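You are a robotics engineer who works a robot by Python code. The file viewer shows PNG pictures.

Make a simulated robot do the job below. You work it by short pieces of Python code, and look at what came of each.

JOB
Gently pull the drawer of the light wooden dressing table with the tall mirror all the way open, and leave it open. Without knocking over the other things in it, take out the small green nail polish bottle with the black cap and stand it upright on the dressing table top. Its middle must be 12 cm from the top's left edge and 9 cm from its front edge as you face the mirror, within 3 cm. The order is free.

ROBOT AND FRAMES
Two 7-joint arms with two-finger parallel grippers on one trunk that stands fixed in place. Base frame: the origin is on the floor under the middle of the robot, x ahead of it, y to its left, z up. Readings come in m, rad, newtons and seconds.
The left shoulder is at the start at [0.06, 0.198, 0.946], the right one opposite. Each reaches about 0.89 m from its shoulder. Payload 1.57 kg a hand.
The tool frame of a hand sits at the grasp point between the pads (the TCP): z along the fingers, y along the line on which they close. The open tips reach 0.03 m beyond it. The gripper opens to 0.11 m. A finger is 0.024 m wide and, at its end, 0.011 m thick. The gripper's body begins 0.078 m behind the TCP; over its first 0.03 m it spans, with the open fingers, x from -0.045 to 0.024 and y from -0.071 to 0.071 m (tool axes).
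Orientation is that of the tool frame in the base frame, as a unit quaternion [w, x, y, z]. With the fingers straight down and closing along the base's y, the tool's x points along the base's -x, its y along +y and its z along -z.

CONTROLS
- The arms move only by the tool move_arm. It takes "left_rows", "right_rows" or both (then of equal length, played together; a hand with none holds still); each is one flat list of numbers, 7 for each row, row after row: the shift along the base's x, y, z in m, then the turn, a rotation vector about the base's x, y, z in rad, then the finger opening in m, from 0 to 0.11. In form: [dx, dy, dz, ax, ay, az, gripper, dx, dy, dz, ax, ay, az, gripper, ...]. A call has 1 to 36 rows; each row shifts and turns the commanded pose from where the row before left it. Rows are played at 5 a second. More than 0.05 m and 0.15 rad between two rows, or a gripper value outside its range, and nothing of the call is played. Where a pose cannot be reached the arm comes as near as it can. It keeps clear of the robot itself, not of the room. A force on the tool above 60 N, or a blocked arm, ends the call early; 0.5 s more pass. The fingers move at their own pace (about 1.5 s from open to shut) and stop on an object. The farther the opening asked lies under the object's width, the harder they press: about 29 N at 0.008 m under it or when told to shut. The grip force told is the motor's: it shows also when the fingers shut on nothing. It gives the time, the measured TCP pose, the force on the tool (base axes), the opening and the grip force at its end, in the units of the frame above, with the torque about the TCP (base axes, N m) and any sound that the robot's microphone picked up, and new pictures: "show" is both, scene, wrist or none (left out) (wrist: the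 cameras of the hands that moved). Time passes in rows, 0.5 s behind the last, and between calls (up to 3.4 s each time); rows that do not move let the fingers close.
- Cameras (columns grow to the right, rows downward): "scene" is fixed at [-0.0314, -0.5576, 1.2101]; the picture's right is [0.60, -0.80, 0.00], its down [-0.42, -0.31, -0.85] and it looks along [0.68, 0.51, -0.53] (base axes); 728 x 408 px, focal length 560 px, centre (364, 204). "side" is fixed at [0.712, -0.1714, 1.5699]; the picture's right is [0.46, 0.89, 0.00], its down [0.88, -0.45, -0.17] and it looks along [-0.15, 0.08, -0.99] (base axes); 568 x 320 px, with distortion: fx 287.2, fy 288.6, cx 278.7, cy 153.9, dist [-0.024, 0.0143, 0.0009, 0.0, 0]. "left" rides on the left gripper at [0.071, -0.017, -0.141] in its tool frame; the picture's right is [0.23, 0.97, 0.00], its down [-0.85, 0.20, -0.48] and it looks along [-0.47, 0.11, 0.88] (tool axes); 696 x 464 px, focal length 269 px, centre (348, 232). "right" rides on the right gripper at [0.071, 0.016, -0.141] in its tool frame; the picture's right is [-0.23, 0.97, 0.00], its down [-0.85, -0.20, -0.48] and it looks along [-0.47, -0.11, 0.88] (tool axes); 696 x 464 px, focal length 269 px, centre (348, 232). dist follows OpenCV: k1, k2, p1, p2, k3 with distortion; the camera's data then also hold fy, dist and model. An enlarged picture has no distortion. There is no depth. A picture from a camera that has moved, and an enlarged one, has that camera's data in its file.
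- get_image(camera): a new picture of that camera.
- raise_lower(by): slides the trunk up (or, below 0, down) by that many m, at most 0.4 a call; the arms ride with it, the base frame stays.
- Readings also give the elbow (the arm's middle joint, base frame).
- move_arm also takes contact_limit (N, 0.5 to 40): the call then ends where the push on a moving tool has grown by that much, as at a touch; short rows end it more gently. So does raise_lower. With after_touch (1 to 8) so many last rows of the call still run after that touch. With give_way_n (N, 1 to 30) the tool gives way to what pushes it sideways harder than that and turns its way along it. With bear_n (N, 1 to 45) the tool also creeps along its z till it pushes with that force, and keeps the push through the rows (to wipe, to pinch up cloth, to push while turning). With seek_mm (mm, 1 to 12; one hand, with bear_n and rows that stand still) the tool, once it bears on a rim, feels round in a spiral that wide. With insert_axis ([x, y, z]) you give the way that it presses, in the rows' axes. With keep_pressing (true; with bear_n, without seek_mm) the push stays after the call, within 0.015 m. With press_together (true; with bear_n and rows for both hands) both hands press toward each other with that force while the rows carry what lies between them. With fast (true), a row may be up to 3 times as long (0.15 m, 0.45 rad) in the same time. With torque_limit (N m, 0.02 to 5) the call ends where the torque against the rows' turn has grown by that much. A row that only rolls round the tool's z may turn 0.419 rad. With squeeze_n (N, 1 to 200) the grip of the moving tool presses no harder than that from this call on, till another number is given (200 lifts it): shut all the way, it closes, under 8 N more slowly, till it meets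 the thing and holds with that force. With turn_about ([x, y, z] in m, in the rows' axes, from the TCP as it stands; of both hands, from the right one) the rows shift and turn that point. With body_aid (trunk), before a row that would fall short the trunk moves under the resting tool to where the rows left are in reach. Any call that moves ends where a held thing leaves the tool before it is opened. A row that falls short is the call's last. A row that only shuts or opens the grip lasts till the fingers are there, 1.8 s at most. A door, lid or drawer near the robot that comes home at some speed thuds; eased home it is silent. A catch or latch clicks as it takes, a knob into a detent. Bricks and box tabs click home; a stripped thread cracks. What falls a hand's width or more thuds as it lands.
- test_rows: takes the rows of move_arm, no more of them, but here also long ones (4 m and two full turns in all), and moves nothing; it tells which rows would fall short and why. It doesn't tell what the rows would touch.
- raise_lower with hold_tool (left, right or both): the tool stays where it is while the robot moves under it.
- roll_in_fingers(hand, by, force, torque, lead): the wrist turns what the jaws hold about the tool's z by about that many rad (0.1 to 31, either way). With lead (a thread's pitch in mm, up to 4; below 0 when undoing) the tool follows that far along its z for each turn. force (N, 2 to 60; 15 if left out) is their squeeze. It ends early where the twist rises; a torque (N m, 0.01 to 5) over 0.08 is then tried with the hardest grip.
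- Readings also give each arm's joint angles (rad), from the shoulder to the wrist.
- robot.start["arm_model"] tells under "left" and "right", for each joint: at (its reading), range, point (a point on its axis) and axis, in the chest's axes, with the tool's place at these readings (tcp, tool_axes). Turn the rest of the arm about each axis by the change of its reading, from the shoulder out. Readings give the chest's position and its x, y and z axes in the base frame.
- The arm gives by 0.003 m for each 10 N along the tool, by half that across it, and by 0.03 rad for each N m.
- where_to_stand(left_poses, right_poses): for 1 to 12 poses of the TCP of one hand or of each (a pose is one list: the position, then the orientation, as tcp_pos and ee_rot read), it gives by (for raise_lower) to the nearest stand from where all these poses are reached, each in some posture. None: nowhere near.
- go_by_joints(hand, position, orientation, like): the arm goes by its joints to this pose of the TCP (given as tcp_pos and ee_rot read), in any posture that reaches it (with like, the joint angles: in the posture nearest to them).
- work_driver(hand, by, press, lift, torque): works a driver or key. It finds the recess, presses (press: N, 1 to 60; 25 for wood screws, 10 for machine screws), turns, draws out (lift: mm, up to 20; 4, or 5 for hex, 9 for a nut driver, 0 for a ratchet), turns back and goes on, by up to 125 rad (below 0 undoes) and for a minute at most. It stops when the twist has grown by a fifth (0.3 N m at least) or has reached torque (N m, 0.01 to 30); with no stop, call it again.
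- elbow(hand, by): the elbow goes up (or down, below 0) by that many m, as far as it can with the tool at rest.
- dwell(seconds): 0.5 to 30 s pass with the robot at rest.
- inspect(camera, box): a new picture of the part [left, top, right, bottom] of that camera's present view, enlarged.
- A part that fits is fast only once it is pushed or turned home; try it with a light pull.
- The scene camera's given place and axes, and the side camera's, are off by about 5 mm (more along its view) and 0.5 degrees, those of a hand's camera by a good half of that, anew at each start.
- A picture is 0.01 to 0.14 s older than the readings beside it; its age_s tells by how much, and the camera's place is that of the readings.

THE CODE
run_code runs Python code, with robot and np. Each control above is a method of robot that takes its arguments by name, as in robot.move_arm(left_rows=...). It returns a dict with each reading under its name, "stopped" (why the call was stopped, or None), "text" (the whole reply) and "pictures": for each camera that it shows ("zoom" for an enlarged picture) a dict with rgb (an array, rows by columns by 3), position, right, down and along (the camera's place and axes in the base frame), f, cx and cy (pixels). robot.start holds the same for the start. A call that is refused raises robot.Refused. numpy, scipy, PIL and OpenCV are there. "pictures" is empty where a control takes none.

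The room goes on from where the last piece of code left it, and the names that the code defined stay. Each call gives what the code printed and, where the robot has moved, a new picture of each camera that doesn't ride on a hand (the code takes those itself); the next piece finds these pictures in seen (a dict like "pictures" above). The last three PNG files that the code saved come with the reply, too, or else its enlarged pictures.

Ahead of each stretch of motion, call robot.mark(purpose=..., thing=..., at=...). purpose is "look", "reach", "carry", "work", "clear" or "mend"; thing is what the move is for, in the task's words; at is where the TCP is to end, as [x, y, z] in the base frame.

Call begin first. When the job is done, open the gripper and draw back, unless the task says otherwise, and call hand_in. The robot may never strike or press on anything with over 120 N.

Request:
begin()

```text
The code runs in /workdir/runs/start0.
clock: 0.0
left_tcp_pos: [0.4574, 0.0661, 0.9258]
left_ee_rot: [-0.001, 0.0, 1.0, 0.0]
left_force: [0.2, 0.7, -0.1]
left_ft_torque: [0.02, 0.03, 0.0]
left_grip_width: 0.1102
left_finger_force: 0.0
left_joint angles: [-0.435, 0.309, 0.042, 1.724, -0.337, 1.29, 0.6]
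left_elbow: [0.1766, 0.2439, 1.2297]
right_tcp_pos: [0.4609, -0.2639, 0.92]
right_ee_rot: [0.0, 0.0, 1.0, 0.0]
right_force: [0.0, -0.4, -0.4]
right_ft_torque: [-0.03, -0.04, -0.01]
right_grip_width: 0.1101
right_finger_force: 0.1
right_joint angles: [0.066, 0.117, 0.108, 1.784, -0.379, 1.278, 0.157]
right_elbow: [0.1317, -0.3039, 1.2298]
trunk travel left (down, up): [-0.394, 0.196]
chest position: [0.0011, -0.0, 0.9454]
chest axes: [[1.0, 0.0, -0.0014], [0.0, 1.0, 0.0004], [0.0014, -0.0004, 1.0]]
at 0 s; pictures: scene, side
```

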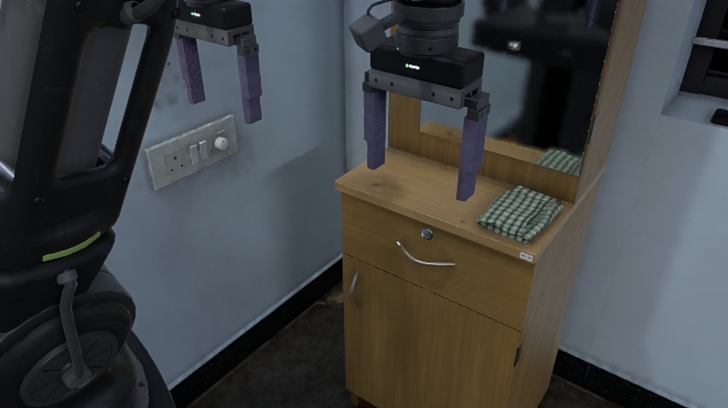

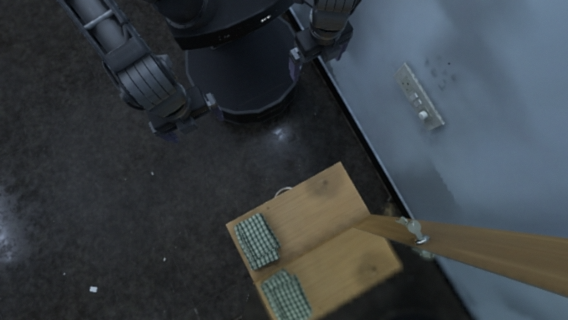

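```python
import json, cv2
from PIL import Image
print({k:(v if k!='pictures' else list(v)) for k,v in robot.start.items() if k!='text'})
P={}
for c in ['scene','side','left','right']:
    r=robot.get_image(camera=c)
    P[c]=r['pictures'][c]
    print(c,{k:v for k,v in P[c].items() if k!='rgb'})
def sv(p,n,s=1):
    im=Image.fromarray(p['rgb'] if isinstance(p,dict) else p)
    if s!=1: im=im.resize((int(im.width*s),int(im.height*s)),Image.LANCZOS)
    im.save(n)
sv(P['left'],'l.png',1.5);sv(P['right'],'r.png',1.5);sv(P['scene'],'s.png',2)
```

```text
{'stopped': None, 'clock': 0.0, 'left_tcp_pos': [0.4574, 0.0661, 0.9258], 'left_ee_rot': [-0.001, 0.0, 1.0, 0.0], 'left_force': [0.2, 0.7, -0.1], 'left_ft_torque': [0.02, 0.03, 0.0], 'left_grip_width': 0.1102, 'left_finger_force': 0.0, 'left_joint angles': [-0.435, 0.309, 0.042, 1.724, -0.337, 1.29, 0.6], 'left_elbow': [0.1766, 0.2439, 1.2297], 'right_tcp_pos': [0.4609, -0.2639, 0.92], 'right_ee_rot': [0.0, 0.0, 1.0, 0.0], 'right_force': [0.0, -0.4, -0.4], 'right_ft_torque': [-0.03, -0.04, -0.01], 'right_grip_width': 0.1101, 'right_finger_force': 0.1, 'right_joint angles': [0.066, 0.117, 0.108, 1.784, -0.379, 1.278, 0.157], 'right_elbow': [0.1317, -0.3039, 1.2298], 'trunk travel left (down, up)': [-0.394, 0.196], 'chest position': [0.0011, -0.0, 0.9454], 'chest axes': [[1.0, 0.0, -0.0014], [0.0, 1.0, 0.0004], [0.0014, -0.0004, 1.0]], 'pictures': ['scene', 'right', 'left', 'side'], 'arm_model': {'left': {'at': [-0.43424, 0.30962, 0.04259, 1.72351, -0.33667, 1.28997, 0.59952], 'range': [[-2.25147, 2.25147], [-1.46608, 2.05949], [-2.56563, 2.56563], [0.03491, 2.56563], [-2.86234, 2.86234], [-1.41372, 1.41372], [-3.00197, 3.00197]], 'point': [[0.0588, 0.1438, -0.1503], [0.0586, 0.1988, 0.0002], [0.0841, 0.2179, 0.087], [0.1739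, 0.2438, 0.2846], [0.2734, 0.1902, 0.2878], [0.4543, 0.0667, 0.2251], [0.4544, 0.0667, 0.1551]], 'axis': [[-0.0014, 0.3433, 0.9392], [0.4211, 0.8521, -0.3108], [-0.2751, -0.2066, -0.939], [0.4575, 0.8308, -0.3168], [-0.7939, 0.5422, 0.2754], [0.5642, 0.8257, 0.0007], [-0.002, 0.0005, 1.0]], 'slides': [False, False, False, False, False, False, False], 'tcp': [0.4548, 0.0666, -0.0179], 'tool_axes': [[-1.0, -0.0001, -0.002], [-0.0001, 1.0, -0.0005], [0.002, -0.0005, -1.0]]}, 'right': {'at': [0.06615, 0.11729, 0.10751, 1.7832, -0.37909, 1.27723, 0.15778], 'range': [[-2.25147, 2.25147], [-1.46608, 2.05949], [-2.56563, 2.56563], [0.03491, 2.56563], [-2.86234, 2.86234], [-1.41372, 1.41372], [-3.00197, 3.00197]], 'point': [[0.0588, -0.1431, -0.1502], [0.0586, -0.198, 0.0004], [0.0693, -0.2301, 0.0864], [0.13, -0.3022, 0.2837], [0.243, -0.2977, 0.2849], [0.4585, -0.2634, 0.2194], [0.4586, -0.2634, 0.1494]], 'axis': [[0.0014, 0.3425, -0.9395], [0.0657, 0.9375, 0.3418], [0.1154, -0.3474, 0.9306], [-0.041, 0.9344, 0.3539], [0.9459, 0.1504, -0.2876], [-0.1572, 0.9876, -0.0006], [0.0019, -0.0003, -1.0]], 'slides': [False, False, False, False, False, False, False], 'tcp': [0.4589, -0.2635, -0.0236], 'tool_axes': [[-1.0, -0.0001, -0.0019], [-0.0001, 1.0, -0.0003], [0.0019, -0.0003, -1.0]]}}}
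scene {'position': array([-0.0314, -0.5576,  1.2101]), 'right': array([ 0.5991, -0.8007,  0.    ]), 'down': array([-0.4204, -0.3146, -0.8511]), 'along': array([ 0.6814,  0.5099, -0.525 ]), 'f': 560.5, 'cx': 364.0, 'cy': 204.0, 'age_s': 0.037}
side {'position': array([ 0.712 , -0.1714,  1.5699]), 'right': array([0.4567, 0.8896, 0.    ]), 'down': array([ 0.8768, -0.4501, -0.1693]), 'along': array([-0.1506,  0.0773, -0.9856]), 'f': 287.2, 'cx': 278.7, 'cy': 153.9, 'fy': 288.6, 'dist': array([-0.024 ,  0.0143,  0.0009,  0.    ,  0.    ]), 'model': 'radial', 'age_s': 0.045}
left {'position': array([0.3859, 0.0482, 1.0677]), 'right': array([-0.2271,  0.9738,  0.0015]), 'down': array([0.8551, 0.1987, 0.4787]), 'along': array([ 0.466,  0.11 , -0.878]), 'f': 269.4, 'cx': 348.0, 'cy': 232.0, 'age_s': 0.033}
right {'position': array([ 0.3901, -0.2469,  1.061 ]), 'right': array([2.273e-01, 9.739e-01, 5.000e-04]), 'down': array([ 0.8558, -0.2   ,  0.4769]), 'along': array([ 0.4646, -0.108 , -0.8789]), 'f': 269.4, 'cx': 348.0, 'cy': 232.0, 'age_s': 0.037}
at 0 s; pictures: l.png, r.png, s.png
```

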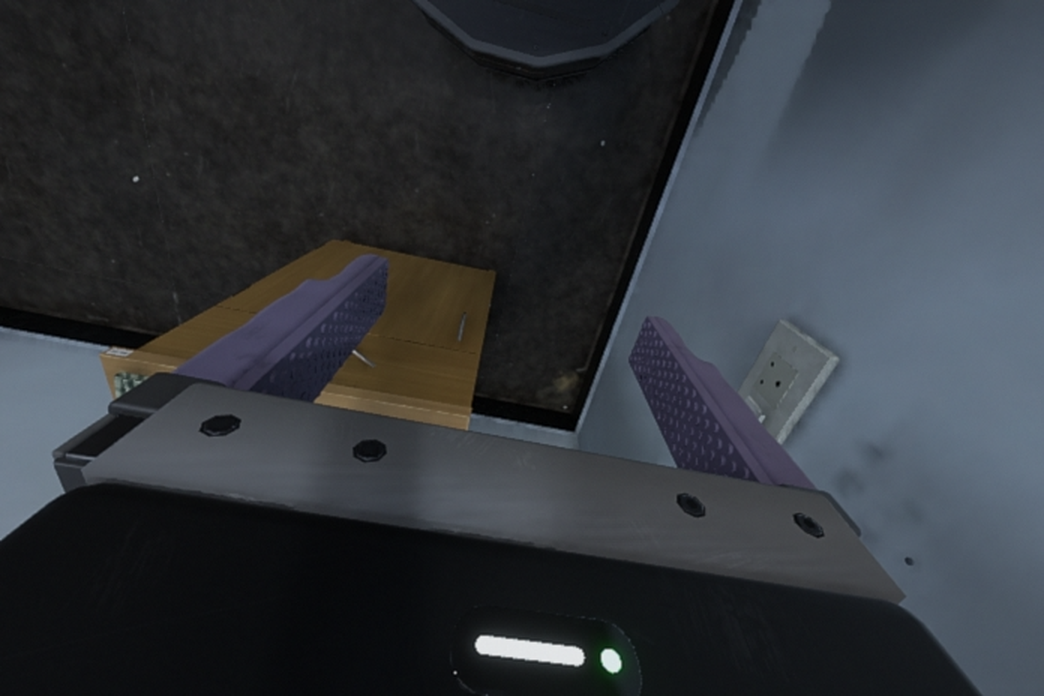

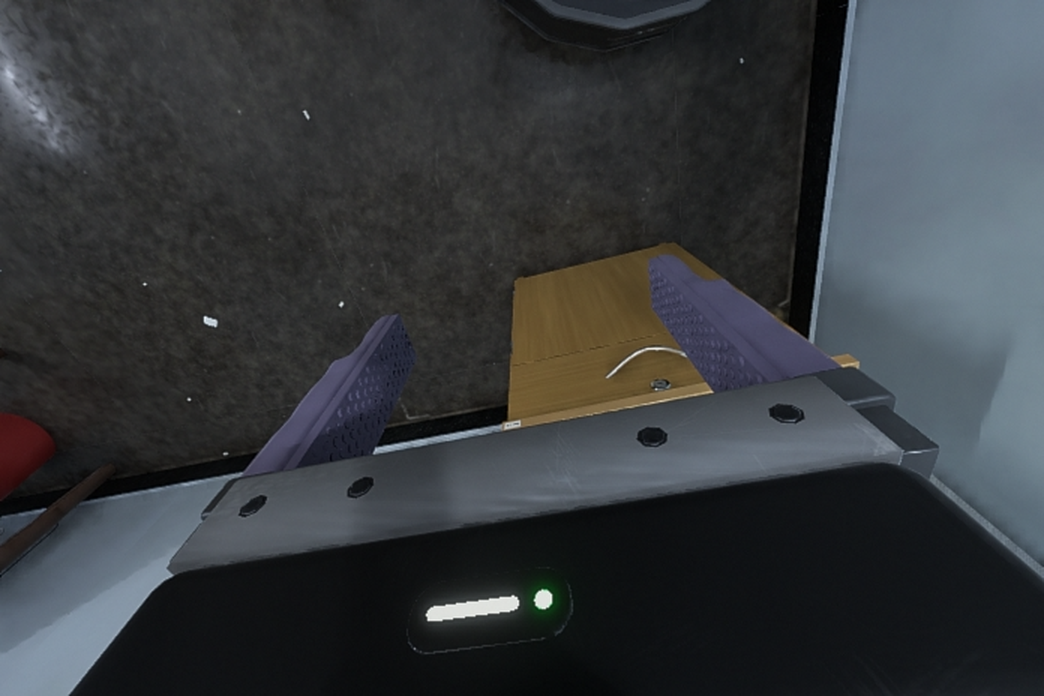

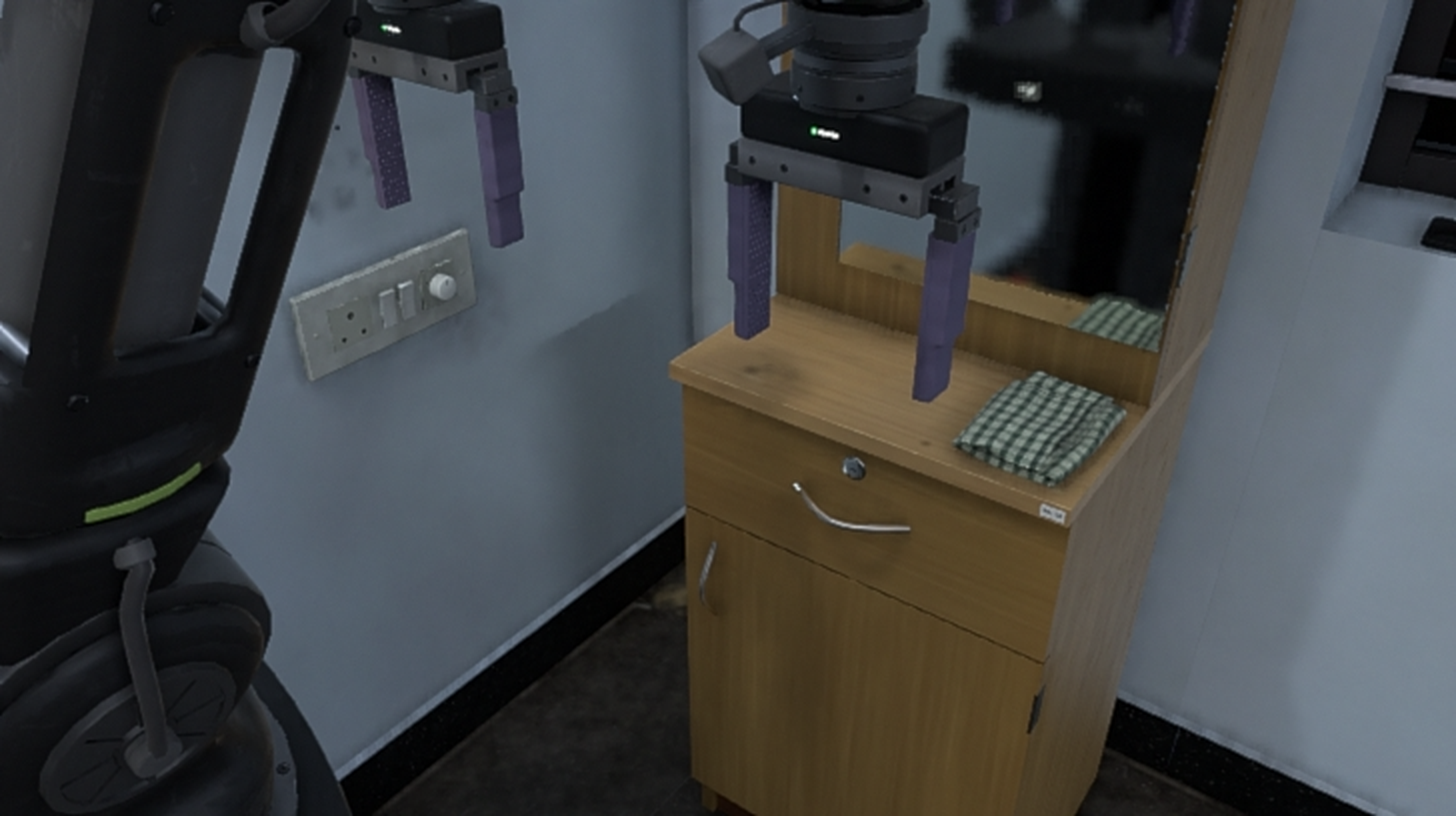

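```python
Z={}
def zoom(cam,box,name):
    r=robot.inspect(camera=cam,box=box); z=r['pictures']['zoom']; Z[name]=z; sv(z,name+'.png')
    print(name,z['rgb'].shape,{k:v for k,v in z.items() if k!='rgb'}); return z
zoom('scene',[320,130,600,340],'zs')
zoom('side',[210,140,410,290],'zd')
zoom('right',[320,150,590,330],'zr')
```

```text
zs (408, 728, 3) {'position': array([-0.0314, -0.5576,  1.2101]), 'right': array([ 0.5991, -0.8007,  0.    ]), 'down': array([-0.4204, -0.3146, -0.8511]), 'along': array([ 0.6814,  0.5099, -0.525 ]), 'f': 1088.9, 'cx': 177.5, 'cy': 143.8, 'age_s': 0.037}
zd (319, 568, 3) {'position': array([ 0.712 , -0.1714,  1.5699]), 'right': array([0.4567, 0.8896, 0.    ]), 'down': array([ 0.8768, -0.4501, -0.1693]), 'along': array([-0.1506,  0.0773, -0.9856]), 'f': 610.0, 'cx': 216.8, 'cy': 29.5, 'age_s': 0.045}
zr (464, 696, 3) {'position': array([ 0.3901, -0.2469,  1.061 ]), 'right': array([2.273e-01, 9.739e-01, 5.000e-04]), 'down': array([ 0.8558, -0.2   ,  0.4769]), 'along': array([ 0.4646, -0.108 , -0.8789]), 'f': 694.5, 'cx': 72.2, 'cy': 211.4, 'age_s': 0.037}
at 0 s; pictures: zs.png, zd.png, zr.png
```

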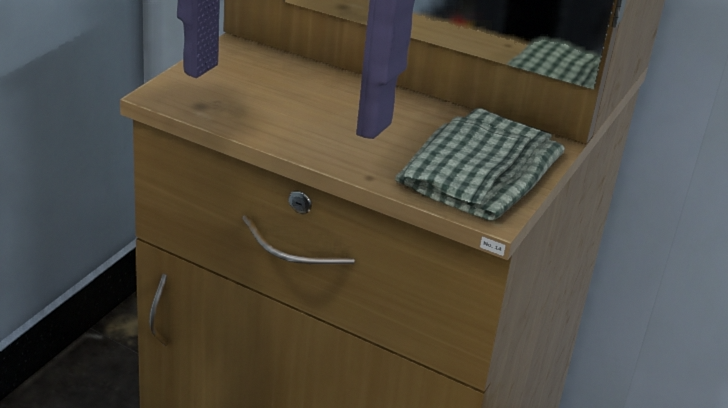

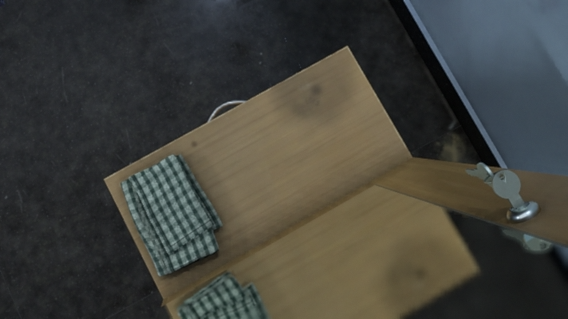

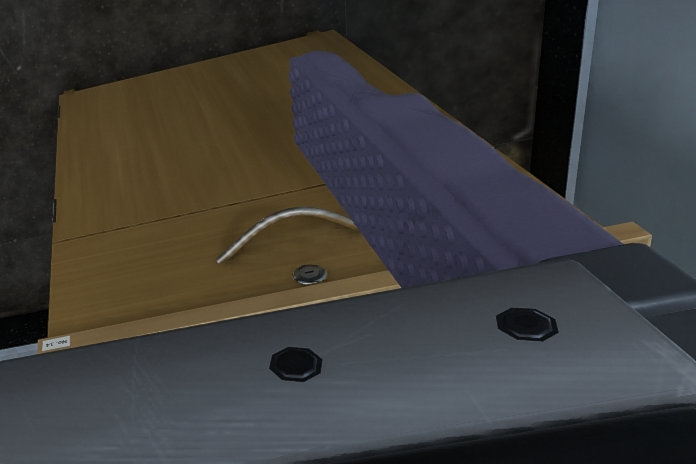

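```python
def ray(p,u,v):
    if 'dist' in p and p.get('dist') is not None:
        K=np.array([[p['f'],0,p['cx']],[0,p.get('fy',p['f']),p['cy']],[0,0,1]])
        x,y=cv2.undistortPoints(np.array([[[u,v]]],float),K,np.array(p['dist']))[0,0]
    else:
        x=(u-p['cx'])/p['f'];y=(v-p['cy'])/p.get('fy',p['f'])
    d=np.array(p['along'])+x*np.array(p['right'])+y*np.array(p['down'])
    return np.array(p['position']),d/np.linalg.norm(d)
def tri(*obs):
    A=np.zeros((3,3));b=np.zeros(3);R=[]
    for p,u,v in obs:
        o,d=ray(p,u,v);M=np.eye(3)-np.outer(d,d);A+=M;b+=M@o;R.append((o,M))
    X=np.linalg.solve(A,b)
    return X.round(4),[round(float(np.linalg.norm(M@(X-o))),4) for o,M in R]
def onz(p,u,v,z):
    o,d=ray(p,u,v);return (o+d*(z-o[2])/d[2]).round(4)
def onx(p,u,v,x):
    o,d=ray(p,u,v);return (o+d*(x-o[0])/d[0]).round(4)
def proj(p,X):
    d=np.array(X)-p['position'];z=d@p['along']
    return np.array([p['cx']+p['f']*(d@p['right'])/z,p['cy']+p.get('fy',p['f'])*(d@p['down'])/z])
zs,zd,zr=Z['zs'],Z['zd'],Z['zr']
print('FL',tri((zs,121,99),(zd,347,46)),tri((zs,121,99),(zd,347,46),(zr,651,234)))
print('FR',tri((zs,509,244),(zd,104.5,179.5)))
print('hR',tri((zs,353,261),(zr,219,262)))
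print('lock',tri((zs,299,203),(zr,311,272)))
print('BL',tri((zs,224,34),(zd,412,157)))
print('BR',tri((zs,587,143),(zd,165,303)))
print('knot',tri((zs,369,178),(zd,194,144)))
print('knot2',tri((zs,199,106),(zd,317,89)))
zoom('scene',[380,215,480,285],'zs2')
zoom('side',[260,175,315,210],'zd2')
zoom('left',[180,190,340,300],'zl2')
```

```text
FL (array([0.6874, 0.0543, 0.682 ]), [0.0034, 0.0034]) (array([0.6873, 0.055 , 0.6834]), [0.0045, 0.0024, 0.0024])
FR (array([ 0.6965, -0.3455,  0.6766]), [0.0028, 0.0028])
hR (array([ 0.7222, -0.1997,  0.575 ]), [0.0011, 0.0011])
lock (array([ 0.7197, -0.1373,  0.6168]), [0.0023, 0.0023])
BL (array([0.8697, 0.0578, 0.6813]), [0.0044, 0.0044])
BR (array([ 0.8845, -0.3429,  0.679 ]), [0.0037, 0.0037])
knot (array([ 0.7107, -0.2096,  0.6797]), [0.0031, 0.0031])
knot2 (array([ 0.7226, -0.0154,  0.6816]), [0.0035, 0.0035])
zs2 (408, 728, 3) {'position': array([-0.0314, -0.5576,  1.2101]), 'right': array([ 0.5991, -0.8007,  0.    ]), 'down': array([-0.4204, -0.3146, -0.8511]), 'along': array([ 0.6814,  0.5099, -0.525 ]), 'f': 3266.8, 'cx': -20.7, 'cy': -64.1, 'age_s': 0.037}
zd2 (319, 568, 3) {'position': array([ 0.712 , -0.1714,  1.5699]), 'right': array([0.4567, 0.8896, 0.    ]), 'down': array([ 0.8768, -0.4501, -0.1693]), 'along': array([-0.1506,  0.0773, -0.9856]), 'f': 2629.4, 'cx': 203.2, 'cy': -192.4, 'age_s': 0.045}
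zl2 (464, 696, 3) {'position': array([0.3859, 0.0482, 1.0677]), 'right': array([-0.2271,  0.9738,  0.0015]), 'down': array([0.8551, 0.1987, 0.4787]), 'along': array([ 0.466,  0.11 , -0.878]), 'f': 1136.4, 'cx': 719.2, 'cy': 177.2, 'age_s': 0.033}
at 0 s; pictures: zs2.png, zd2.png, zl2.png
```

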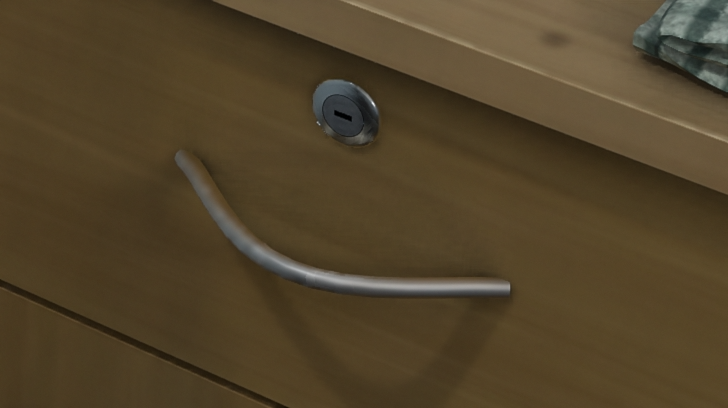

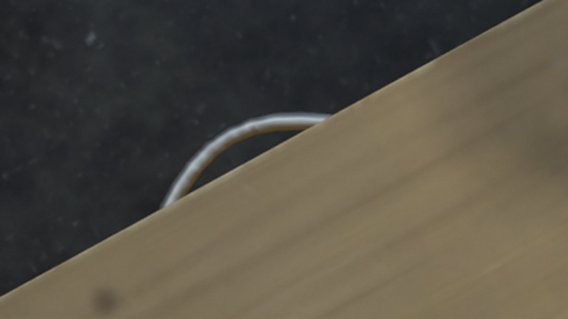

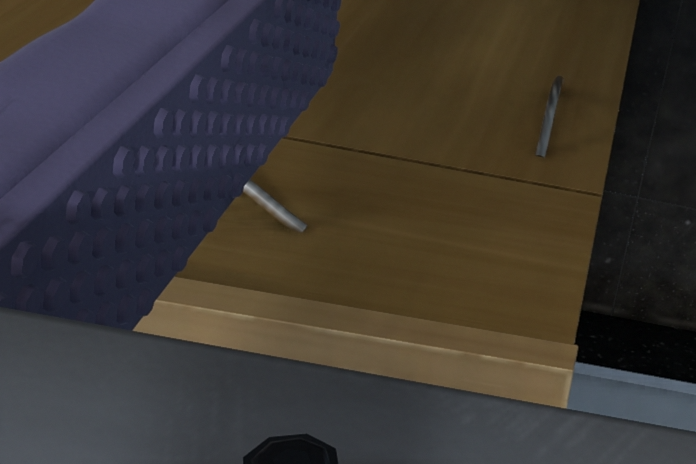

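```python
zs2,zd2,zl2=Z['zs2'],Z['zd2'],Z['zl2']
print('hL',tri((zs2,181,155),(zl2,304,228)))
print('hR',tri((zs2,509,288),(zr,219,262)))
print('FL',tri((zs,121,99),(zl2,573,371)),tri((zd,347,46),(zl2,573,371)),tri((zr,651,234),(zl2,573,371)))
print('door gap L',tri((zs,136,238),(zl2,601,195)))
print('door gap R',tri((zs,485,392),(zr,53,243)))
for z in [0.57,0.575,0.58]:
    print(z)
    print(' scene',[tuple(onz(zs2,u,v,z)[:2]) for u,v in [(181,155),(215,205),(260,253),(310,276),(380,286),(440,287),(509,288)]])
    print(' right',[tuple(onz(zr,u,v,z)[:2]) for u,v in [(219,262),(245,238),(275,217),(300,211),(325,214),(352,223)]])
    print(' side',[tuple(onz(zd2,u,v,z)[:2]) for u,v in [(172,202),(200,160),(240,133),(290,121),(322,121)]])
```

```text
hL (array([ 0.7149, -0.0844,  0.5835]), [0.0024, 0.0024])
hR (array([ 0.7232, -0.1999,  0.5741]), [0.0015, 0.0015])
FL (array([0.6988, 0.058 , 0.6762]), [0.0018, 0.0018]) (array([0.6863, 0.0556, 0.6936]), [0.0014, 0.0014]) (array([0.6894, 0.057 , 0.6865]), [0.0026, 0.0026])
door gap L (array([0.7158, 0.0568, 0.4934]), [0.0018, 0.0018])
door gap R (array([ 0.7232, -0.3442,  0.4894]), [0.0017, 0.0017])
0.57
 scene [(np.float64(0.7276), np.float64(-0.0744)), (np.float64(0.7108), np.float64(-0.0992)), (np.float64(0.6977), np.float64(-0.1251)), (np.float64(0.697), np.float64(-0.1444)), (np.float64(0.7059), np.float64(-0.165)), (np.float64(0.7169), np.float64(-0.1805)), (np.float64(0.7296), np.float64(-0.1983))]
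 right [(np.float64(0.7246), np.float64(-0.1985)), (np.float64(0.7062), np.float64(-0.1746)), (np.float64(0.692), np.float64(-0.1488)), (np.float64(0.691), np.float64(-0.1287)), (np.float64(0.6984), np.float64(-0.1093)), (np.float64(0.7118), np.float64(-0.0884))]
 side [(np.float64(0.6878), np.float64(-0.1722)), (np.float64(0.6786), np.float64(-0.1556)), (np.float64(0.6765), np.float64(-0.1376)), (np.float64(0.6812), np.float64(-0.1187)), (np.float64(0.6867), np.float64(-0.1079))]
0.575
 scene [(np.float64(0.7217), np.float64(-0.0782)), (np.float64(0.705), np.float64(-0.1027)), (np.float64(0.692), np.float64(-0.1285)), (np.float64(0.6913), np.float64(-0.1476)), (np.float64(0.7002), np.float64(-0.168)), (np.float64(0.7111), np.float64(-0.1835)), (np.float64(0.7237), np.float64(-0.2011))]
 right [(np.float64(0.7212), np.float64(-0.1989)), (np.float64(0.703), np.float64(-0.1754)), (np.float64(0.6889), np.float64(-0.1498)), (np.float64(0.6879), np.float64(-0.1299)), (np.float64(0.6952), np.float64(-0.1107)), (np.float64(0.7085), np.float64(-0.09))]
 side [(np.float64(0.6879), np.float64(-0.1722)), (np.float64(0.6788), np.float64(-0.1557)), (np.float64(0.6767), np.float64(-0.1377)), (np.float64(0.6813), np.float64(-0.119)), (np.float64(0.6868), np.float64(-0.1082))]
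0.58
 scene [(np.float64(0.7157), np.float64(-0.082)), (np.float64(0.6992), np.float64(-0.1063)), (np.float64(0.6863), np.float64(-0.1318)), (np.float64(0.6856), np.float64(-0.1509)), (np.float64(0.6944), np.float64(-0.1711)), (np.float64(0.7052), np.float64(-0.1864)), (np.float64(0.7177), np.float64(-0.2039))]
 right [(np.float64(0.7178), np.float64(-0.1994)), (np.float64(0.6997), np.float64(-0.1761)), (np.float64(0.6858), np.float64(-0.1508)), (np.float64(0.6849), np.float64(-0.1311)), (np.float64(0.6921), np.float64(-0.1121)), (np.float64(0.7052), np.float64(-0.0917))]
 side [(np.float64(0.688), np.float64(-0.1722)), (np.float64(0.679), np.float64(-0.1558)), (np.float64(0.6769), np.float64(-0.1379)), (np.float64(0.6815), np.float64(-0.1192)), (np.float64(0.6869), np.float64(-0.1086))]
at 0 s; pictures: none, as the robot has not moved
```

```python
from scipy.spatial.transform import Rotation as Rot, Slerp
np.set_printoptions(precision=4,suppress=True,linewidth=160)
def q2R(q): return Rot.from_quat([q[1],q[2],q[3],q[0]])
def R2q(R):
    x,y,z,w=R.as_quat(); return [float(w),float(x),float(y),float(z)]
def frame(z,y):
    z=np.array(z,float);z/=np.linalg.norm(z);y=np.array(y,float);y-=z*(y@z);y/=np.linalg.norm(y)
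    return Rot.from_matrix(np.c_[np.cross(y,z),y,z])
def Rh(t,yaw,s):
    t=np.radians(t)
    return Rot.from_euler('z',yaw,degrees=True)*frame([np.cos(t),0,-np.sin(t)],s*np.array([np.sin(t),0,np.cos(t)]))
S=robot.start
def longrows(p0,R0,wps):
    out=[]
    for p,R,g in wps:
        out+=list(np.array(p)-p0)+list((R*R0.inv()).as_rotvec())+[g];p0=np.array(p);R0=R
    return [float(v) for v in out]
H=np.array([0.684,-0.141,0.58])
for hand in ['right','left']:
  for t,yaw in [(30,0),(40,0),(30,20 if hand=='right' else -20)]:
    for s in [1,-1]:
        R=Rh(t,yaw,s);z=R.as_matrix()[:,2];g=H-0.012*z
        rows=longrows(np.array(S[hand+'_tcp_pos']),q2R(S[hand+'_ee_rot']),[(g-0.08*z,R,.04),(g,R,.04),(g-[.1,0,0],R,0),(g-[.2,0,0],R,0),(g-[.25,0,0],R,0),(g-[.3,0,0],R,0)])
        r=robot.test_rows(**{hand+'_rows':rows})
        print(hand,t,yaw,s,r['text'])
print(r.keys())
```

```text
right 30 0 1 right hand would fall short: row 5, 6 (row 5: the arm would meet the robot's body; short by 0.009 m and 0.0 rad; the last pose is in reach with the trunk moved by 0.1 m; with body_aid the robot looks for a place from which the rows are in reach)
right 30 0 -1 right hand would fall short: row 5, 6 (row 5: the arm would meet the robot's body; short by 0.009 m and 0.0 rad; the last pose is in reach with the trunk moved by 0.1 m; with body_aid the robot looks for a place from which the rows are in reach)
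right 40 0 1 right hand would fall short: row 6 (row 6: the arm would meet the robot's body; short by 0.034 m and 0.0 rad; the last pose is in reach with the trunk moved by 0.15 m; with body_aid the robot looks for a place from which the rows are in reach)
right 40 0 -1 right hand would fall short: row 3, 4, 5, 6 (row 3: joint 5 at its end (1 is at the shoulder); short by 0.014 m and 0.0 rad; the last pose is in reach with the trunk moved by 0.15 m; with body_aid the robot looks for a place from which the rows are in reach)
right 30 20 1 right hand would fall short: row 5, 6 (row 5: the arm would meet the robot's body; short by 0.005 m and 0.0 rad; the last pose is in reach with the trunk moved by 0.1 m; with body_aid the robot looks for a place from which the rows are in reach)
right 30 20 -1 right hand would fall short: row 4, 5, 6 (row 4: joint 2, 5 at its end (1 is at the shoulder); short by 0.052 m and 0.017 rad; the last pose is in reach with the trunk moved by 0.1 m; with body_aid the robot looks for a place from which the rows are in reach)
left 30 0 1 left hand would fall short: row 5, 6 (row 5: the arm would meet the robot's body; short by 0.009 m and 0.0 rad; the last pose is in reach with the trunk moved by -0.2 m; with body_aid the robot looks for a place from which the rows are in reach)
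left 30 0 -1 left hand would fall short: row 5, 6 (row 5: the arm would meet the robot's body; short by 0.009 m and 0.0 rad; the last pose is in reach with the trunk moved by -0.2 m; with body_aid the robot looks for a place from which the rows are in reach)
left 40 0 1 left hand would fall short: row 6 (row 6: the arm would meet the robot's body; short by 0.034 m and 0.0 rad; the last pose is in reach with the trunk moved by -0.1 m; with body_aid the robot looks for a place from which the rows are in reach)
left 40 0 -1 left hand would fall short: row 3, 4, 5, 6 (row 3: the arm would meet the other arm; short by 0.044 m and 0.0 rad; the last pose is in reach with the trunk moved by -0.1 m; with body_aid the robot looks for a place from which the rows are in reach)
left 30 -20 1 left hand would fall short: row 6 (row 6: the arm would meet the robot's body; short by 0.045 m and 0.0 rad; the last pose is in reach with the trunk moved by -0.15 m; with body_aid the robot looks for a place from which the rows are in reach)
left 30 -20 -1 left hand would fall short: row 6 (row 6: the arm would meet the robot's body; short by 0.047 m and 0.0 rad; the last pose is in reach with the trunk moved by -0.15 m; with body_aid the robot looks for a place from which the rows are in reach)
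dict_keys(['stopped', 'text', 'left hand would fall short', 'pictures'])
at 0 s; pictures: scene, side
```

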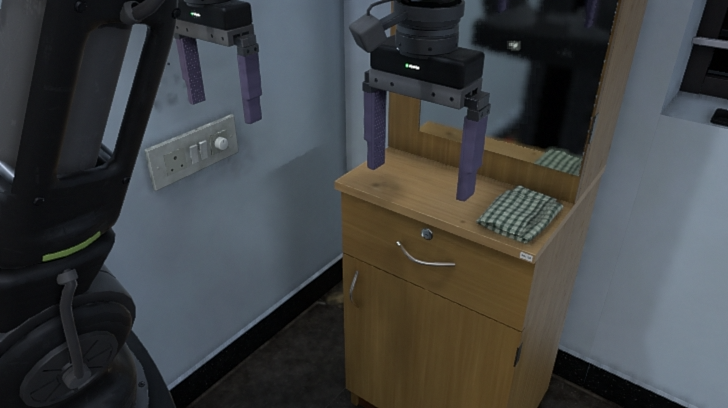

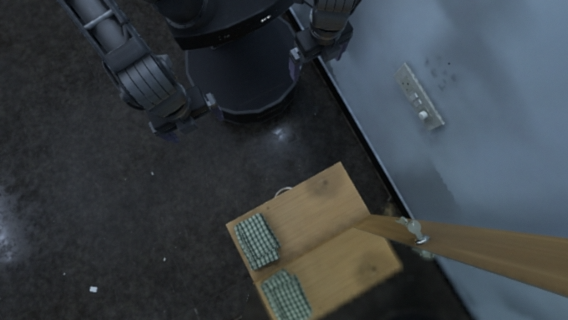

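```python
print('back top right',onz(zs,645,72,0.68), 'wall foot',onz(P['scene'],600,396,0), onz(P['scene'],554,373,0))
print('left wall foot',onz(P['scene'],260,345,0),onz(P['scene'],330,288,0))
def Rh(t,yaw,s=1):
    t=np.radians(t);a=np.radians(yaw)
    return frame(np.cos(a)*np.array([np.cos(t),0,-np.sin(t)])+np.sin(a)*np.array([0,1,0]),s*np.array([np.sin(t),0,np.cos(t)]))
hand='right'
for t,yaw in [(25,30),(30,25),(30,35),(35,15),(35,25),(40,15),(40,25)]:
    R=Rh(t,yaw);z=R.as_matrix()[:,2];g=H-0.012*z
    rows=longrows(np.array(S[hand+'_tcp_pos']),q2R(S[hand+'_ee_rot']),[(g-0.08*z,R,.04),(g,R,.04),(g-[.1,0,0],R,0),(g-[.2,0,0],R,0),(g-[.25,0,0],R,0),(g-[.3,0,0],R,0),(g-[.33,0,0],R,0)])
    r=robot.test_rows(**{hand+'_rows':rows})
    print(hand,t,yaw,r['text'])
```

```text
back top right [ 1.0611 -0.3463  0.68  ] wall foot [ 1.1388 -0.4613  0.    ] [ 1.1417 -0.3352  0.    ]
left wall foot [0.7291 0.3909 0.    ] [1.048  0.3906 0.    ]
right 25 30 every row is in reach
right 30 25 right hand would fall short: row 6, 7 (row 6: the arm would meet the robot's body; short by 0.038 m and 0.0 rad; the last pose is in reach with the trunk moved by 0.05 m; with body_aid the robot looks for a place from which the rows are in reach)
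right 30 35 every row is in reach
right 35 15 right hand would fall short: row 6, 7 (row 6: the arm would meet the robot's body; short by 0.047 m and 0.0 rad; the last pose is in reach with the trunk moved by 0.1 m; with body_aid the robot looks for a place from which the rows are in reach)
right 35 25 right hand would fall short: row 6, 7 (row 6: the arm would meet the robot's body; short by 0.024 m and 0.0 rad; the last pose is in reach with the trunk moved by 0.05 m; with body_aid the robot looks for a place from which the rows are in reach)
right 40 15 right hand would fall short: row 6, 7 (row 6: the arm would meet the robot's body; short by 0.028 m and 0.0 rad; the last pose is in reach with the trunk moved by 0.1 m; with body_aid the robot looks for a place from which the rows are in reach)
right 40 25 right hand would fall short: row 6, 7 (row 6: the arm would meet the robot's body; short by 0.011 m and 0.0 rad; the last pose is in reach with the trunk moved by 0.1 m; with body_aid the robot looks for a place from which the rows are in reach)
at 0 s; pictures: scene, side
```

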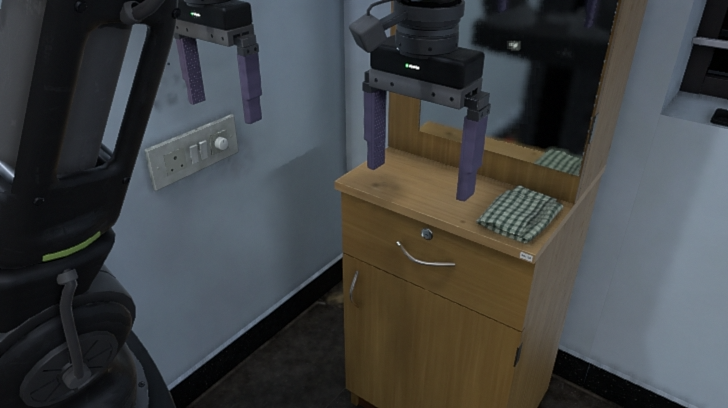

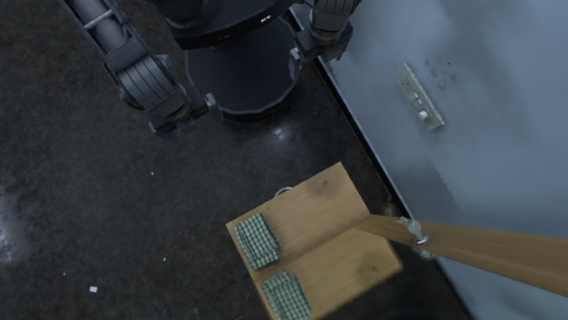

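```python
from scipy.interpolate import CubicSpline, PchipInterpolator
last=dict(S)
def upd(r):
    for k,v in r.items():
        if k not in('pictures','text'): last[k]=v
    return r
def pose(h='right'): return np.array(last[h+'_tcp_pos']),q2R(last[h+'_ee_rot'])
def ease(n,a=0.25):
    t=(np.arange(n)+.5)/n; v=np.minimum(1,np.minimum(t,1-t)/a); v=np.sin(v*np.pi/2); return np.r_[0,np.cumsum(v)/v.sum()]
def bez(pts,s):
    pts=[np.array(p,float) for p in pts]
    while len(pts)>1: pts=[a*(1-s)+b*s for a,b in zip(pts,pts[1:])]
    return pts[0]
def torows(ps,Rs,gs):
    out=[]
    for i in range(1,len(ps)):
        d=ps[i]-ps[i-1];w=(Rs[i]*Rs[i-1].inv()).as_rotvec()
        assert np.linalg.norm(d)<=0.05 and np.linalg.norm(w)<=0.15,(i,d,w)
        out+=list(d)+list(w)+[gs[i]]
    return [float(v) for v in out]
def curve(ctrl,R1,g0,g1,n,h='right'):
    p0,R0=pose(h);ss=np.clip(ease(n),0,1)
    if R1 is None:R1=R0
    w=(R1*R0.inv()).as_rotvec()
    return torows([bez([p0]+list(ctrl),s) for s in ss],[Rot.from_rotvec(w*s)*R0 for s in ss],[g0+(g1-g0)*s for s in ss])
RG=Rh(22,31);zG=RG.as_matrix()[:,2];G=H-0.015*zG
pre=G-0.06*zG
print(np.degrees((RG*pose()[1].inv()).magnitude()),pre)
rows=curve([pre-0.10*zG+[0,0,0.05],pre],RG,0.11,0.04,20)
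t=robot.test_rows(right_rows=rows+longrows(pre,RG,[(G,RG,.03),(G-[.2,0,0],RG,0),(G-[.3,0,0],RG,0)]))
print(t['text'])
if 'every row' in t['text']:
    robot.mark(purpose='reach',thing='drawer handle',at=[float(v) for v in G])
    r=upd(robot.move_arm(right_rows=rows,show='wrist'));print(r['text'])
    W1=r['pictures']['right'];sv(W1,'w1.png',2)
```

```text
95.77845851885026 [ 0.6244 -0.1796  0.6041]
every row is in reach
clock: 5.1
left_tcp_pos: [0.4575, 0.0659, 0.926]
left_ee_rot: [-0.001, 0.0, 1.0, 0.001]
left_force: [0.5, 0.3, -1.4]
left_ft_torque: [0.02, 0.0, 0.0]
left_grip_width: 0.1102
left_finger_force: 0.0
left_joint angles: [-0.435, 0.311, 0.042, 1.723, -0.337, 1.292, 0.599]
left_elbow: [0.1766, 0.2439, 1.2297]
right_tcp_pos: [0.6223, -0.179, 0.6058]
right_ee_rot: [0.224, 0.458, 0.672, 0.538]
right_force: [0.2, -0.6, -0.6]
right_ft_torque: [0.04, 0.0, -0.01]
right_grip_width: 0.0401
right_finger_force: 0.1
right_joint angles: [1.374, 1.677, 1.066, 1.766, 0.602, -0.042, -0.942]
right_elbow: [0.1497, -0.4538, 0.7967]
right joints allow a turn about the tool's z of: [4.887, -5.061]
trunk travel left (down, up): [-0.394, 0.196]
chest position: [0.0011, -0.0003, 0.9454]
chest axes: [[1.0, 0.0, -0.0015], [0.0, 1.0, 0.0007], [0.0015, -0.0007, 1.0]]
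at 5 s; pictures: scene, side, w1.png
```

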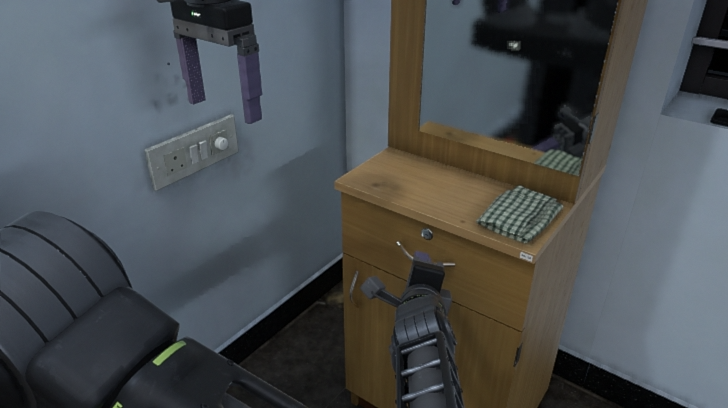

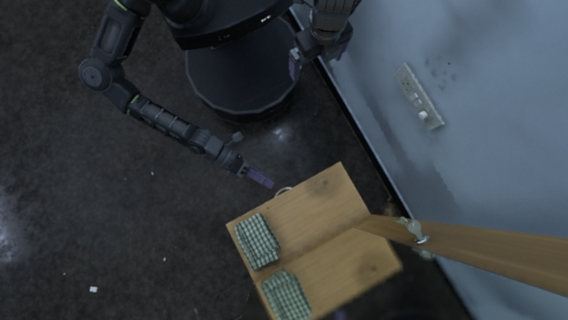

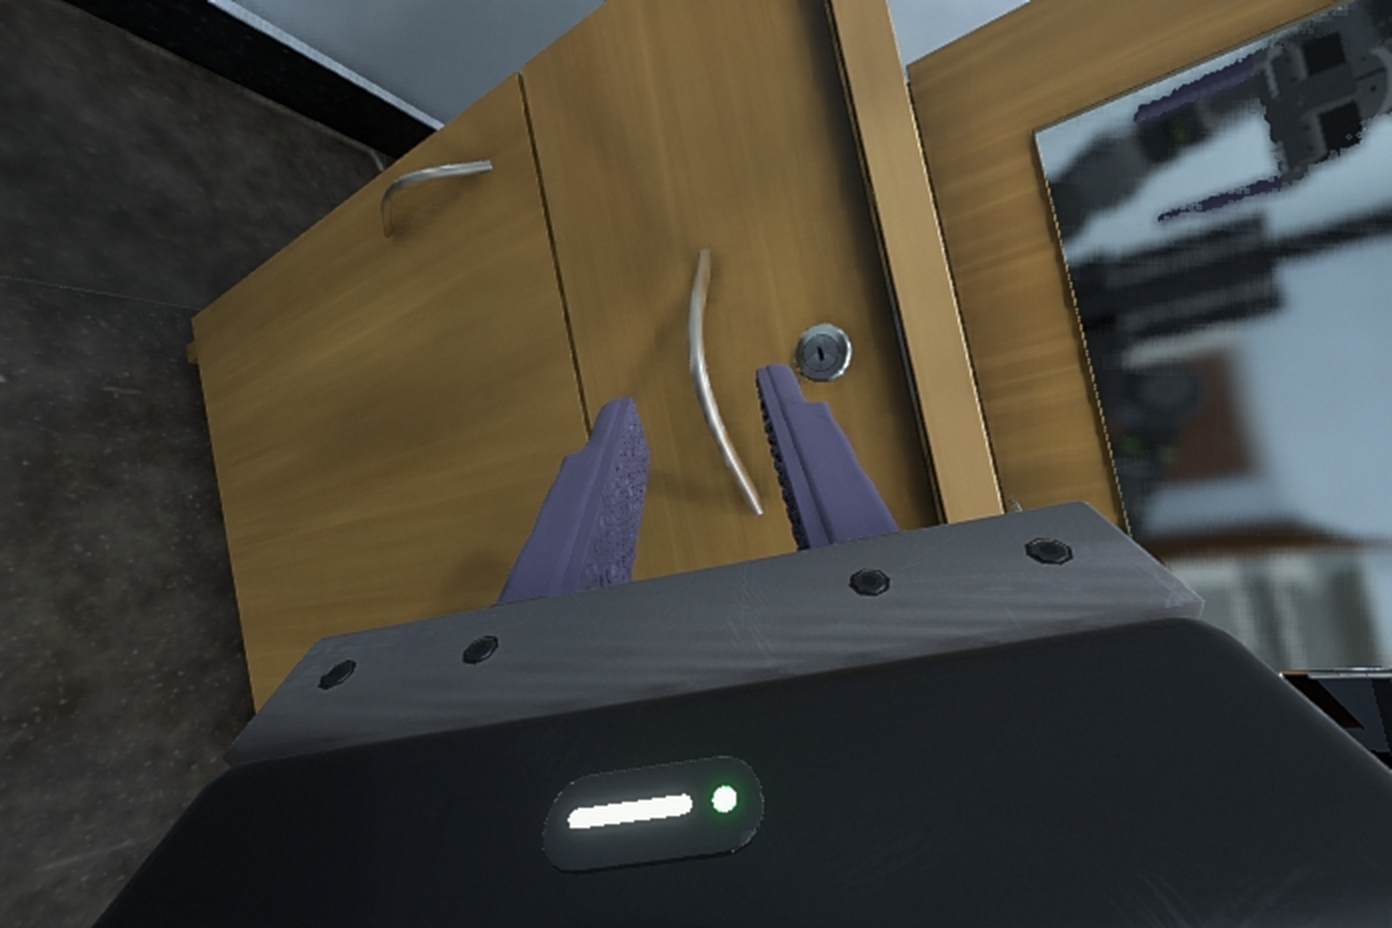

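```python
print('hL',tri((W1,705/2,251/2),(zl2,304,228)),tri((W1,705/2,251/2),(zs2,181,155)))
print('hR',tri((W1,759/2,513/2),(zr,219,262)),tri((W1,759/2,513/2),(zs2,509,288)))
print('lock',tri((W1,820/2,353/2),(zr,311,272)),tri((W1,820/2,353/2),(zs2,343,116)))
print('gapL',tri((W1,520/2,74/2),(zl2,601,195)))
print('H proj',proj(W1,H)*2,proj(W1,H+[0,0,.003])*2)
r=upd(robot.get_image(camera='right'));print(r['text'])
zoom('side',[230,150,320,210],'zd3')
p,R=pose();M=R.as_matrix()
print([proj(Z['zd3'],p+M@np.array([sx*.012,0.031,0.03])) for sx in(-1,1)],[proj(Z['zd3'],p+M@np.array([sx*.012,0.02,0.03])) for sx in(-1,1)],proj(Z['zd3'],H))
zoom('scene',[320,120,600,280],'zs3')
```

```text
hL (array([ 0.7129, -0.082 ,  0.5849]), [0.0041, 0.0041]) (array([ 0.7158, -0.0794,  0.5801]), [0.0024, 0.0024])
hR (array([ 0.7159, -0.2021,  0.5818]), [0.0025, 0.0025]) (array([ 0.7165, -0.2045,  0.5809]), [0.0001, 0.0001])
lock (array([ 0.7118, -0.1396,  0.6251]), [0.0018, 0.0018]) (array([ 0.7122, -0.1426,  0.6242]), [0.0014, 0.0014])
gapL (array([0.7124, 0.0573, 0.4963]), [0.0034, 0.0034])
H proj [698.5137 374.1628] [704.6893 372.2004]
taken
zd3 (319, 568, 3) {'position': array([ 0.712 , -0.1714,  1.5699]), 'right': array([0.4567, 0.8896, 0.    ]), 'down': array([ 0.8768, -0.4501, -0.1693]), 'along': array([-0.1506,  0.0773, -0.9856]), 'f': 1534.7, 'cx': 303.8, 'cy': 20.6, 'age_s': 0.036}
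[array([264.345 , 214.4587]), array([285.5325, 181.8172])] [array([261.7153, 209.2695]), array([282.6616, 176.988 ])] [326.0753 222.7189]
zs3 (408, 728, 3) {'position': array([-0.0314, -0.5576,  1.2101]), 'right': array([ 0.5991, -0.8007,  0.    ]), 'down': array([-0.4204, -0.3146, -0.8511]), 'along': array([ 0.6814,  0.5099, -0.525 ]), 'f': 1429.2, 'cx': 119.2, 'cy': 214.2, 'age_s': 0.029}
at 5 s; pictures: zd3.png, zs3.png
```

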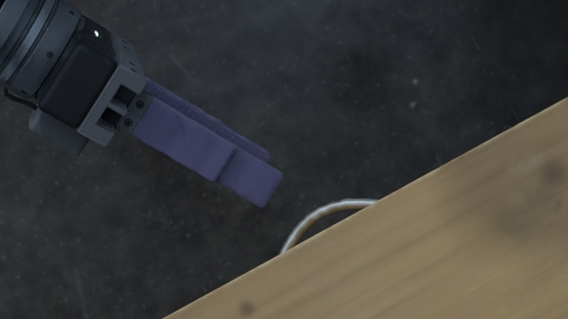

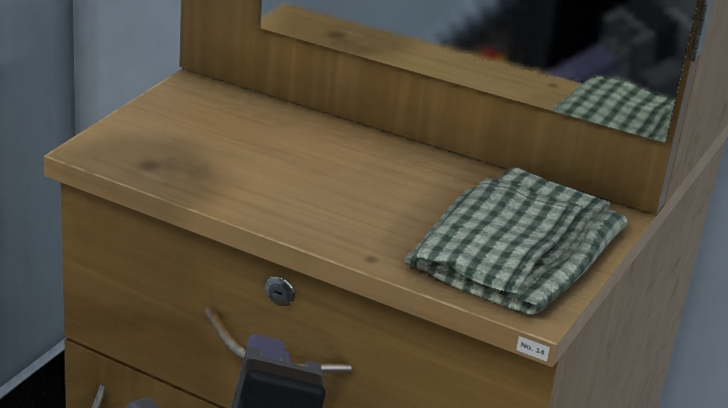

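```python
H=np.array([0.682,-0.141,0.581]);G=H-0.0145*zG
rows=curve([G],RG,0.04,0.024,7)+[0,0,0,0,0,0,0.0]
r=upd(robot.move_arm(right_rows=rows,show='wrist'));print(G,r['text'])
W2=r['pictures']['right'];sv(W2,'w2.png',2)
zoom('side',[230,150,320,210],'zd3');
```

```text
[ 0.6705 -0.1485  0.5857] clock: 7.9
left_tcp_pos: [0.4574, 0.0661, 0.926]
left_ee_rot: [-0.001, 0.0, 1.0, 0.001]
left_force: [-0.4, -0.4, -1.2]
left_ft_torque: [0.0, -0.03, 0.02]
left_grip_width: 0.1102
left_finger_force: 0.1
left_joint angles: [-0.435, 0.311, 0.042, 1.723, -0.337, 1.292, 0.599]
left_elbow: [0.1766, 0.2439, 1.2297]
right_tcp_pos: [0.6725, -0.1491, 0.5867]
right_ee_rot: [0.225, 0.458, 0.672, 0.537]
right_force: [2.0, -0.5, 3.9]
right_ft_torque: [-0.33, -0.12, 0.16]
right_grip_width: 0.0077
right_finger_force: 29.1
right_joint angles: [1.192, 1.766, 1.086, 1.552, 0.592, -0.026, -0.927]
right_elbow: [0.199, -0.4237, 0.7821]
right joints allow a turn about the tool's z of: [4.887, -5.411]
trunk travel left (down, up): [-0.394, 0.196]
chest position: [0.0012, -0.0001, 0.9455]
chest axes: [[1.0, 0.0, -0.0015], [0.0, 1.0, 0.0006], [0.0015, -0.0006, 1.0]]
zd3 (319, 568, 3) {'position': array([ 0.712 , -0.1714,  1.5699]), 'right': array([0.4567, 0.8896, 0.    ]), 'down': array([ 0.8768, -0.4501, -0.1693]), 'along': array([-0.1506,  0.0773, -0.9856]), 'f': 1534.7, 'cx': 303.8, 'cy': 20.6, 'age_s': 0.042}
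at 8 s; pictures: scene, side, w2.png, zd3.png
```

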